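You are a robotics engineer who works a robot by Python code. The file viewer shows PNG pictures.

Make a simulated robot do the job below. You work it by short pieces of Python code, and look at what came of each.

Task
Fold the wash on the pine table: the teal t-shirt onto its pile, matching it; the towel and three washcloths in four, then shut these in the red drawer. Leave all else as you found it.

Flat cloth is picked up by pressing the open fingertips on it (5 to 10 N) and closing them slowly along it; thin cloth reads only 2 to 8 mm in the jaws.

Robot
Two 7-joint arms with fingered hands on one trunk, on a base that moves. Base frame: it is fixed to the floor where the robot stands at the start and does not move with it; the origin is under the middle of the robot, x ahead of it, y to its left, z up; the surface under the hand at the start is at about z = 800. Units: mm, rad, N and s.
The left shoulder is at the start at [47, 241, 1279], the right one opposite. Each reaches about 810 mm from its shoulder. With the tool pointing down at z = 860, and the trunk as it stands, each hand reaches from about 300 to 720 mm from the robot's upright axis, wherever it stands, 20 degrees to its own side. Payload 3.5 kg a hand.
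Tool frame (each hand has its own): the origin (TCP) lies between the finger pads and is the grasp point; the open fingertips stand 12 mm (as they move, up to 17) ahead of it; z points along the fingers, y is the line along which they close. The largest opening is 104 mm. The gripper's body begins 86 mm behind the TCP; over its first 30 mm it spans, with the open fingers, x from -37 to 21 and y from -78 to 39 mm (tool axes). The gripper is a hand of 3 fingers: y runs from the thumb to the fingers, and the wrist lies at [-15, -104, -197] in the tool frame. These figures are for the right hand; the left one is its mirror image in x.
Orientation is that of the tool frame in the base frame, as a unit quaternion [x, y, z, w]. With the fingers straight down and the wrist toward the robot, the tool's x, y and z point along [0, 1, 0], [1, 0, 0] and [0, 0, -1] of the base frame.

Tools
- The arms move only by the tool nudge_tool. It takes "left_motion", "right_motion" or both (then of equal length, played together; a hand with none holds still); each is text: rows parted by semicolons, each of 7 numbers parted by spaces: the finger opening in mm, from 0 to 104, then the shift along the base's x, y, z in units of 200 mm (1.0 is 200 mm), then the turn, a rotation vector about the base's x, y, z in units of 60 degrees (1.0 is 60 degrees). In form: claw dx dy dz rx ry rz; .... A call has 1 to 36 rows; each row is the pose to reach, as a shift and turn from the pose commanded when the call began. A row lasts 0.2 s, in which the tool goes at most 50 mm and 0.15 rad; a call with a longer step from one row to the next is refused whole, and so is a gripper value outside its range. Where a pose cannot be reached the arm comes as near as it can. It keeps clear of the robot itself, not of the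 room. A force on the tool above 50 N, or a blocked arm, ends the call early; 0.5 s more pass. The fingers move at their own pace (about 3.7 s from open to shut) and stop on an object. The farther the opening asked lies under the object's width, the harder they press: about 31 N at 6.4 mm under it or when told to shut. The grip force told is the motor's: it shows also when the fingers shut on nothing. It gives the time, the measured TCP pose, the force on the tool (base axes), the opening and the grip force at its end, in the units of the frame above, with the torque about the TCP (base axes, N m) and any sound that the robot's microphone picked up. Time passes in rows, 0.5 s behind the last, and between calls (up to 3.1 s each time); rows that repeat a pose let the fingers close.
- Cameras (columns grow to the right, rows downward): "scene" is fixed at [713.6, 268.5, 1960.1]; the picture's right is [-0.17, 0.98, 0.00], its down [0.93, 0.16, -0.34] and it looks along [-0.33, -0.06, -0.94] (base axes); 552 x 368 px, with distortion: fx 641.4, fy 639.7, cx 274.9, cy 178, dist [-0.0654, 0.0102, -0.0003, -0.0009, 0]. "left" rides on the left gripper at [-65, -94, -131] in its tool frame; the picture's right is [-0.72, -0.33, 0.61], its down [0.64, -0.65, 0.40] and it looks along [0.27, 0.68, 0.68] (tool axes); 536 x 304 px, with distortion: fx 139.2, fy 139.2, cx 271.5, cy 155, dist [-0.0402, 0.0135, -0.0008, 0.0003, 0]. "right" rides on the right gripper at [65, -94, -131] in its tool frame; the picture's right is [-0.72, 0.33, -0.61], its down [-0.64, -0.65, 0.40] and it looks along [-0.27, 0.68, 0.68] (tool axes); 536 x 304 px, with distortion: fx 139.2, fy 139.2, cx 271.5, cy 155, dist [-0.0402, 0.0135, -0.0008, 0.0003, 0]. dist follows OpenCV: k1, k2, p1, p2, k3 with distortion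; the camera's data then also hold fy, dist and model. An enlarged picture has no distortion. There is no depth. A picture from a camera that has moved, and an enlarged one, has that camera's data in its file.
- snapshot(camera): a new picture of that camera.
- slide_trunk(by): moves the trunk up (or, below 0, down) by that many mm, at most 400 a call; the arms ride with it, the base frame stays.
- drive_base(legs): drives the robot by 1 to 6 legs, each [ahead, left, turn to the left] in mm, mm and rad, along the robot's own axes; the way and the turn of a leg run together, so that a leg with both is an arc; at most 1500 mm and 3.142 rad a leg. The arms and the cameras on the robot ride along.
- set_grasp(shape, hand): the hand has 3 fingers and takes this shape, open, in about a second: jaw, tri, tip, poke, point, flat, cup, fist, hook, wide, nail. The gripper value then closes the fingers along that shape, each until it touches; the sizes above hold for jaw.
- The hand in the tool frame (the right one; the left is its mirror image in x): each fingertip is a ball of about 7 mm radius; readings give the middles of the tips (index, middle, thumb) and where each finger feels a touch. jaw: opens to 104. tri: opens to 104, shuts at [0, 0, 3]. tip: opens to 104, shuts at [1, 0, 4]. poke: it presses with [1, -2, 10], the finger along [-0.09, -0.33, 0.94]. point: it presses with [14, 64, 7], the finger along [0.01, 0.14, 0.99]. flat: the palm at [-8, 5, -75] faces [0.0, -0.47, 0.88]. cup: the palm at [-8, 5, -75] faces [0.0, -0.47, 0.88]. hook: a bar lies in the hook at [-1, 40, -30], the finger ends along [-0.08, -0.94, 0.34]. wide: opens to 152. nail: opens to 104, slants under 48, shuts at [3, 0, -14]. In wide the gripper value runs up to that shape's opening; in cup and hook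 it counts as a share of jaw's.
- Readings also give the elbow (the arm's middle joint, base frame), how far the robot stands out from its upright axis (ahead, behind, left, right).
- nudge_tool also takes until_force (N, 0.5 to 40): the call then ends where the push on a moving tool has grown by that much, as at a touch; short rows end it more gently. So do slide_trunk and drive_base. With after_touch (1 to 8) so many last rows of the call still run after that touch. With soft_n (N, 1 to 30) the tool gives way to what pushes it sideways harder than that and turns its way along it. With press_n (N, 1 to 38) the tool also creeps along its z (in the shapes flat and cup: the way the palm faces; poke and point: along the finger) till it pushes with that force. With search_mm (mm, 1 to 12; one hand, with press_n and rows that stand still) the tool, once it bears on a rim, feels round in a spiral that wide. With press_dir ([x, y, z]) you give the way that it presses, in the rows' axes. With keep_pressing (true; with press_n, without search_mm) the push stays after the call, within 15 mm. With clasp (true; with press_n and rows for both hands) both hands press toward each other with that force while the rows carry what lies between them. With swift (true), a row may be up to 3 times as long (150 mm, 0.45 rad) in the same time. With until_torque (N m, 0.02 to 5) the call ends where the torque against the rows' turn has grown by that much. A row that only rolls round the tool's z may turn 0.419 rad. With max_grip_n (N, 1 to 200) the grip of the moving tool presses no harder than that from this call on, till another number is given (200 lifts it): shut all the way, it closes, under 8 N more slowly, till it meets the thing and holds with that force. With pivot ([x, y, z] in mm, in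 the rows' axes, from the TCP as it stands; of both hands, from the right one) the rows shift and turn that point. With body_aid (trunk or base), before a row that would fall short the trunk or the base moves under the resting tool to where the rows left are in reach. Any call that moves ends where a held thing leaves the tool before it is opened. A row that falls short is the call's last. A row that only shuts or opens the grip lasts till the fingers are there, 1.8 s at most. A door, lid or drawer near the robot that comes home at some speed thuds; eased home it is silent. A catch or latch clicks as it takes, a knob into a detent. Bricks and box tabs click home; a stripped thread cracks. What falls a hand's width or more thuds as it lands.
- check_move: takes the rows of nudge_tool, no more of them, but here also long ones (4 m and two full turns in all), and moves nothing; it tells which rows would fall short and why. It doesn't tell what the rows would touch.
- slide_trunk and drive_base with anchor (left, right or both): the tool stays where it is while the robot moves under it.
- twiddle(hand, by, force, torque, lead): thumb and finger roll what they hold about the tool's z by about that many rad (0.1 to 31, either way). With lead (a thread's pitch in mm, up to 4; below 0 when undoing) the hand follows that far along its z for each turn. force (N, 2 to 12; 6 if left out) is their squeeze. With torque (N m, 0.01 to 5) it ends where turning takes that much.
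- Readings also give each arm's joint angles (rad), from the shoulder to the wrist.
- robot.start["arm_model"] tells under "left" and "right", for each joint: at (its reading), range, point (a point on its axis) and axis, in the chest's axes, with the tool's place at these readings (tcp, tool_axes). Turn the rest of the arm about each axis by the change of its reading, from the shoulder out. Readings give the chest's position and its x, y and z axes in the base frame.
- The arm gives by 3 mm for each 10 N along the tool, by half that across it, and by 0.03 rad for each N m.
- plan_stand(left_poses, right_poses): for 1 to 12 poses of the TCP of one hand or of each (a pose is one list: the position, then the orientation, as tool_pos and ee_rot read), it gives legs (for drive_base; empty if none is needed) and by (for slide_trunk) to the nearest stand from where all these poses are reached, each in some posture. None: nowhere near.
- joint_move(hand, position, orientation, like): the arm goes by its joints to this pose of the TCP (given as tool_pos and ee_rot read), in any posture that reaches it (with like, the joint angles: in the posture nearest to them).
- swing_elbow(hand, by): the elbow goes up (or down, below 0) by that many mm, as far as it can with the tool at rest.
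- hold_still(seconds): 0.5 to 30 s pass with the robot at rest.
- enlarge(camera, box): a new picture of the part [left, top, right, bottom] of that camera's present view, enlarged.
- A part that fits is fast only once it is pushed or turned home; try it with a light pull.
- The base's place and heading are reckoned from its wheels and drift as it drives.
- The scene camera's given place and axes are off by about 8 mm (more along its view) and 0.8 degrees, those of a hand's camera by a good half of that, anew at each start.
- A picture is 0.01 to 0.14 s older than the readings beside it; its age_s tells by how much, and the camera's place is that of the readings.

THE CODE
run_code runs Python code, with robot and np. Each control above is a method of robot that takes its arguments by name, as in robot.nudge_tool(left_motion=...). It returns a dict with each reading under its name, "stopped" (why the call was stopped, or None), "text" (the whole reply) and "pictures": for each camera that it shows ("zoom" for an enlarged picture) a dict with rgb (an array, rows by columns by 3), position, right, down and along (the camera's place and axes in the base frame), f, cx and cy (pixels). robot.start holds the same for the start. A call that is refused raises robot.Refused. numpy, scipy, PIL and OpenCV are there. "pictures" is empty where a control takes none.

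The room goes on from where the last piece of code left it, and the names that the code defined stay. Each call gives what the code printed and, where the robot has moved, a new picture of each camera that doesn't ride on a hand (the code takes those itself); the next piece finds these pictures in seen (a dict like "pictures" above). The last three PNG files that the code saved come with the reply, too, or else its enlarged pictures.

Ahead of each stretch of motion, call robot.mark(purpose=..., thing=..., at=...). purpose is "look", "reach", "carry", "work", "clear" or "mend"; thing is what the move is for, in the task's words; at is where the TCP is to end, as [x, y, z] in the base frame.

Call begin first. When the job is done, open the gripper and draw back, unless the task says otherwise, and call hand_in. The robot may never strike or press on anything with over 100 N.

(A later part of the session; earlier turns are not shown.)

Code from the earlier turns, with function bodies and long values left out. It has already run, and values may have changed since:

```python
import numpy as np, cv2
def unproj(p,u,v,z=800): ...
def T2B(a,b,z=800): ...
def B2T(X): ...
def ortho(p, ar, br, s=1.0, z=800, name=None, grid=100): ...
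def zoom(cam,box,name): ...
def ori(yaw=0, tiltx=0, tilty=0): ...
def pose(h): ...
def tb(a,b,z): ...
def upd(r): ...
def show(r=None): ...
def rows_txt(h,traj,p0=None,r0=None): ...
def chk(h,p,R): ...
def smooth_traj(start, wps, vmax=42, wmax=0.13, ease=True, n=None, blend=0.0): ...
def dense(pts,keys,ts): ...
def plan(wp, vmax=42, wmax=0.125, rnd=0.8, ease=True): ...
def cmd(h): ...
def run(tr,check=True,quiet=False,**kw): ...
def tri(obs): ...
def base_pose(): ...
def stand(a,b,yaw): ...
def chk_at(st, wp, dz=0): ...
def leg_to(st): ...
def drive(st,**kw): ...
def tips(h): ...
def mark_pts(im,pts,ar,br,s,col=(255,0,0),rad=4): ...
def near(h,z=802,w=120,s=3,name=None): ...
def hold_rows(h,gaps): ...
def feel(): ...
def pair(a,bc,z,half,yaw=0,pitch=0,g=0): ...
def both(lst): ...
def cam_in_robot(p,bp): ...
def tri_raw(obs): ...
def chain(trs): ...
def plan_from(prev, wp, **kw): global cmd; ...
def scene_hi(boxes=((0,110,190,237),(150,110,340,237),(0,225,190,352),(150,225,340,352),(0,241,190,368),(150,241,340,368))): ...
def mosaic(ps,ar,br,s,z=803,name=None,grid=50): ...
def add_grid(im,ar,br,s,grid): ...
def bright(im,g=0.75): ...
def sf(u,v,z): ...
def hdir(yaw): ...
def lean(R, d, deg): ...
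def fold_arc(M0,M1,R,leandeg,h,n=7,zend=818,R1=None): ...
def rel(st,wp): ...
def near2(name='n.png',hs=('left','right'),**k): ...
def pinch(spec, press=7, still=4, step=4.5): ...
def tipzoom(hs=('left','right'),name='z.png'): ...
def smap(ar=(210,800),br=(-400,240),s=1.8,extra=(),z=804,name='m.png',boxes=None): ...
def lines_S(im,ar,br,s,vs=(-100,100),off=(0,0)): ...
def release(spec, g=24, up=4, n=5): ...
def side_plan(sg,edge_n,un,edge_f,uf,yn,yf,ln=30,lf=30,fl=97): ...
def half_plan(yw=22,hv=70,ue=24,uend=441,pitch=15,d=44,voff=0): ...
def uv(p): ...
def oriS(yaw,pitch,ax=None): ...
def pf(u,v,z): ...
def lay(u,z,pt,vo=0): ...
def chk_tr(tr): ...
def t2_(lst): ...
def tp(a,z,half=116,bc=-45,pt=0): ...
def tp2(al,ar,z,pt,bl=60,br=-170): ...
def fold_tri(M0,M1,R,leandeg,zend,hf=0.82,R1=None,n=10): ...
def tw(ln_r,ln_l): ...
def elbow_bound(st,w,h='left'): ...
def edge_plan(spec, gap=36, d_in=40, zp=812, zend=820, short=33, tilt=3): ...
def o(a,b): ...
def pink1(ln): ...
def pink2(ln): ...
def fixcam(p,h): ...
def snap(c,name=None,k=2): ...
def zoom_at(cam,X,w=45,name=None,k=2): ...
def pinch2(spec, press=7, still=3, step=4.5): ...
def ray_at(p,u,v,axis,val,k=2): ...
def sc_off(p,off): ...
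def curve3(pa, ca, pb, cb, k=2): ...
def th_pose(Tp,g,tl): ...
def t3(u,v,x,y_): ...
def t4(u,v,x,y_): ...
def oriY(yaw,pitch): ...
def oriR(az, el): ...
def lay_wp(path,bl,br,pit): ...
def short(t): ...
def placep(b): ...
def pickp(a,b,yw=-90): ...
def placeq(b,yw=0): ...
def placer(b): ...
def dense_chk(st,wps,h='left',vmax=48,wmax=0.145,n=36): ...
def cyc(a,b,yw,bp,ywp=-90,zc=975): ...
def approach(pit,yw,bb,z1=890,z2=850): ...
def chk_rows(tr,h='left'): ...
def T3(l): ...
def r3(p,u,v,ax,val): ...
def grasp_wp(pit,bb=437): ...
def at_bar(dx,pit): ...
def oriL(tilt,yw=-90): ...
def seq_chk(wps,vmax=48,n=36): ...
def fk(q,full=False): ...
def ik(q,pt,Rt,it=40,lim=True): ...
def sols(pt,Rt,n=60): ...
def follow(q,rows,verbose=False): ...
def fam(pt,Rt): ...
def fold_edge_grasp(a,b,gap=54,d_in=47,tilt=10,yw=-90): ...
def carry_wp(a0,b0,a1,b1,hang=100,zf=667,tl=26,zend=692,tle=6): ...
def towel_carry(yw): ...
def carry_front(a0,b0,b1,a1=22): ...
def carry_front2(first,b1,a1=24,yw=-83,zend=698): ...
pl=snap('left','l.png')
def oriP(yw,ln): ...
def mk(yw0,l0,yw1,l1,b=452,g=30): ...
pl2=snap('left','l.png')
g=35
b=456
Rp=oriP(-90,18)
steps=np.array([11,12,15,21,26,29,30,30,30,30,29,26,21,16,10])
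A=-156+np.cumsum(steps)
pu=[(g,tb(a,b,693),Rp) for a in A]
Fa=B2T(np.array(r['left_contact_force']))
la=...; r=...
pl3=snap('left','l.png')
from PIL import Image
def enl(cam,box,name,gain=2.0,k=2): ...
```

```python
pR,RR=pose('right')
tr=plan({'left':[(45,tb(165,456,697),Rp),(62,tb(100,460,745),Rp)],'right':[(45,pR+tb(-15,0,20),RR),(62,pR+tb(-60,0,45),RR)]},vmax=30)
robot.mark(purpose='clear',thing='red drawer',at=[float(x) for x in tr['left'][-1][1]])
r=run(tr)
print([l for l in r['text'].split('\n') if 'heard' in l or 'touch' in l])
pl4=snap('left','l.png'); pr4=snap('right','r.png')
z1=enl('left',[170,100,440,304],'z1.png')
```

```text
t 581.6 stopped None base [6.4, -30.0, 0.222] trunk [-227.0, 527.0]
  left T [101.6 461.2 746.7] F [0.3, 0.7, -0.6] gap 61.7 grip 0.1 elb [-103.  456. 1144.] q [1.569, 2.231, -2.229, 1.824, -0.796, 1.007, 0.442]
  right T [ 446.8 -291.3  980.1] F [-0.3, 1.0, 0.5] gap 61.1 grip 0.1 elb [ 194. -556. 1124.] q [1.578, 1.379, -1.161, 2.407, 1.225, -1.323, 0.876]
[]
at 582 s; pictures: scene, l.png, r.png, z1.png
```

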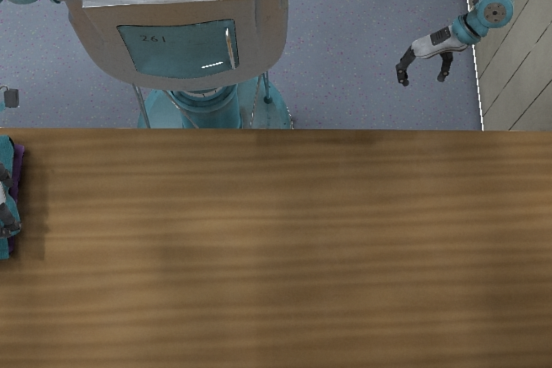

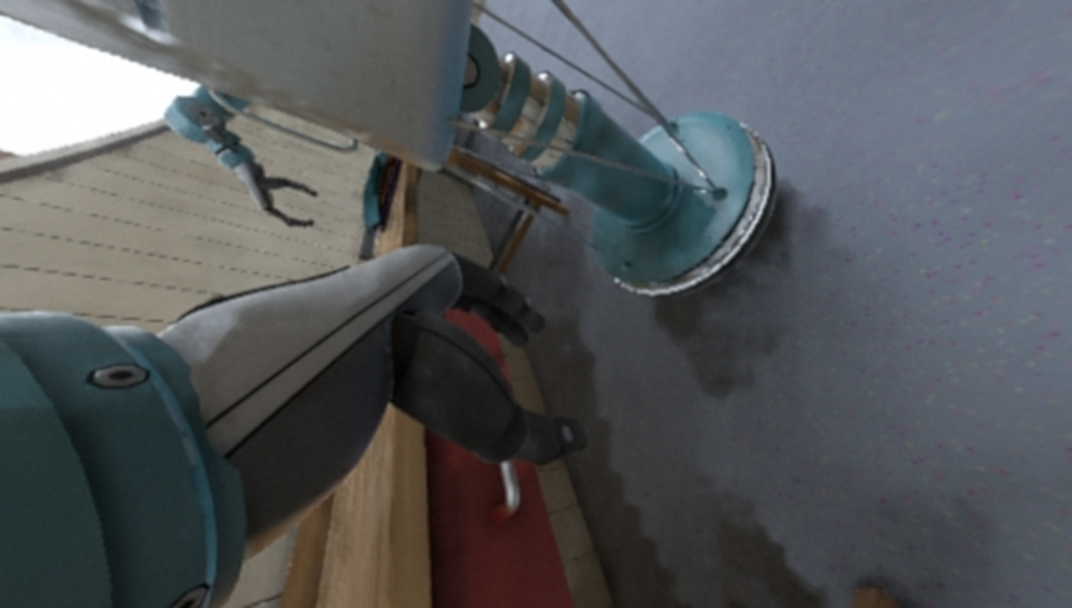

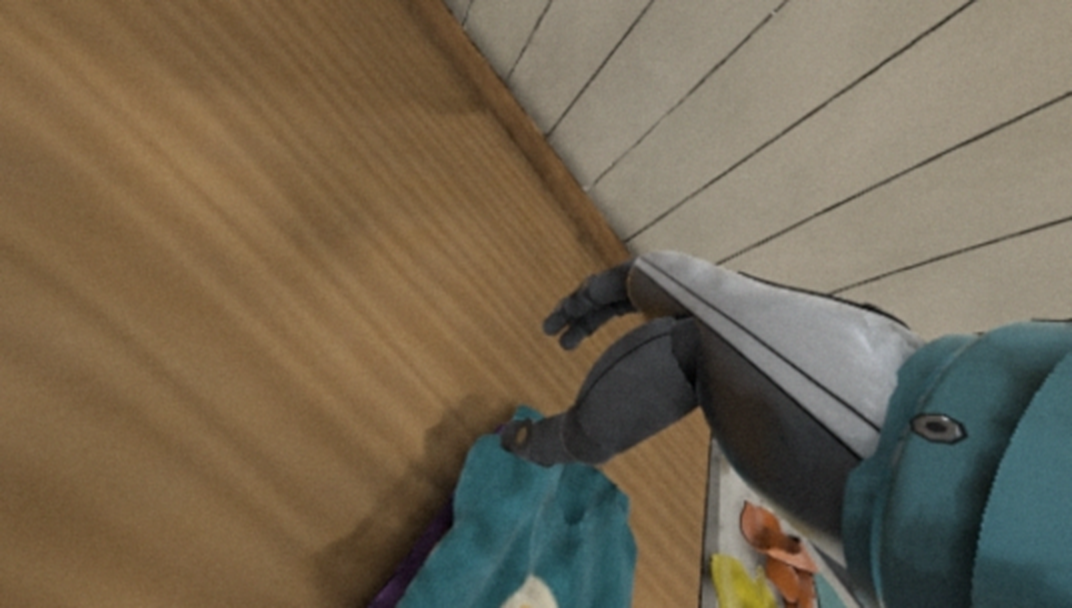

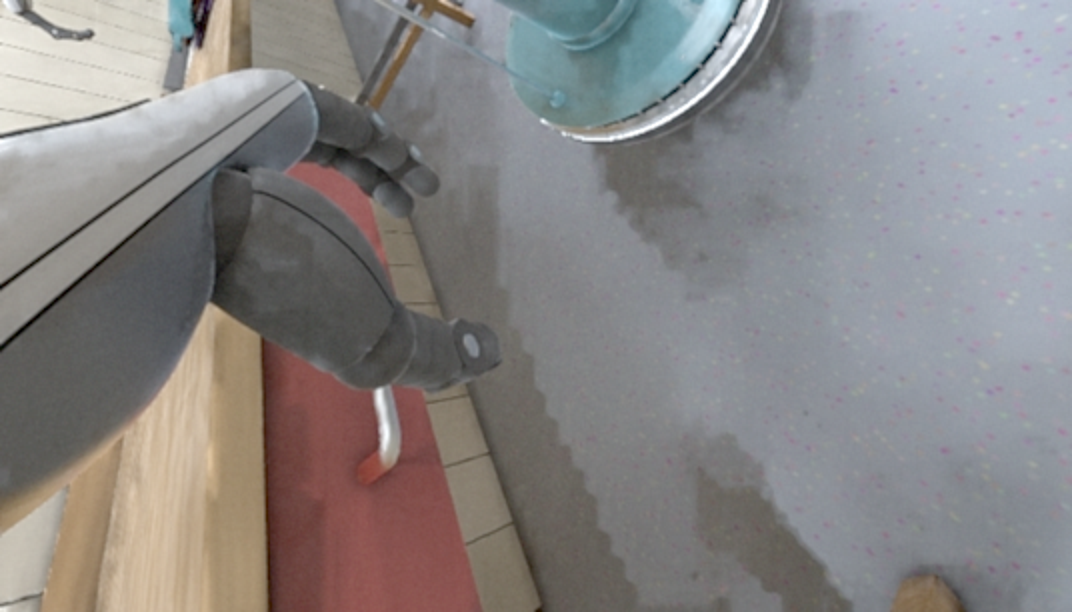

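```python
print('root',t2_([(pl3,490,491),(pl4,499,517)]))
print('corner',t2_([(pl3,517,462),(pl4,513,503)]))
print(ray_at(pl3,490,491,2,711),ray_at(pl4,499,517,2,711))
```

```text
root (array([282. , 493.2, 703.7]), [1.5, 1.5])
corner (array([245.3, 492.9, 705. ]), [0.3, 0.3])
[270.7 497.1 711. ] [264.7 496.4 711. ]
at 582 s; pictures: none, as the robot has not moved
```

Request:
hand_in()

```text
Handed in.
```

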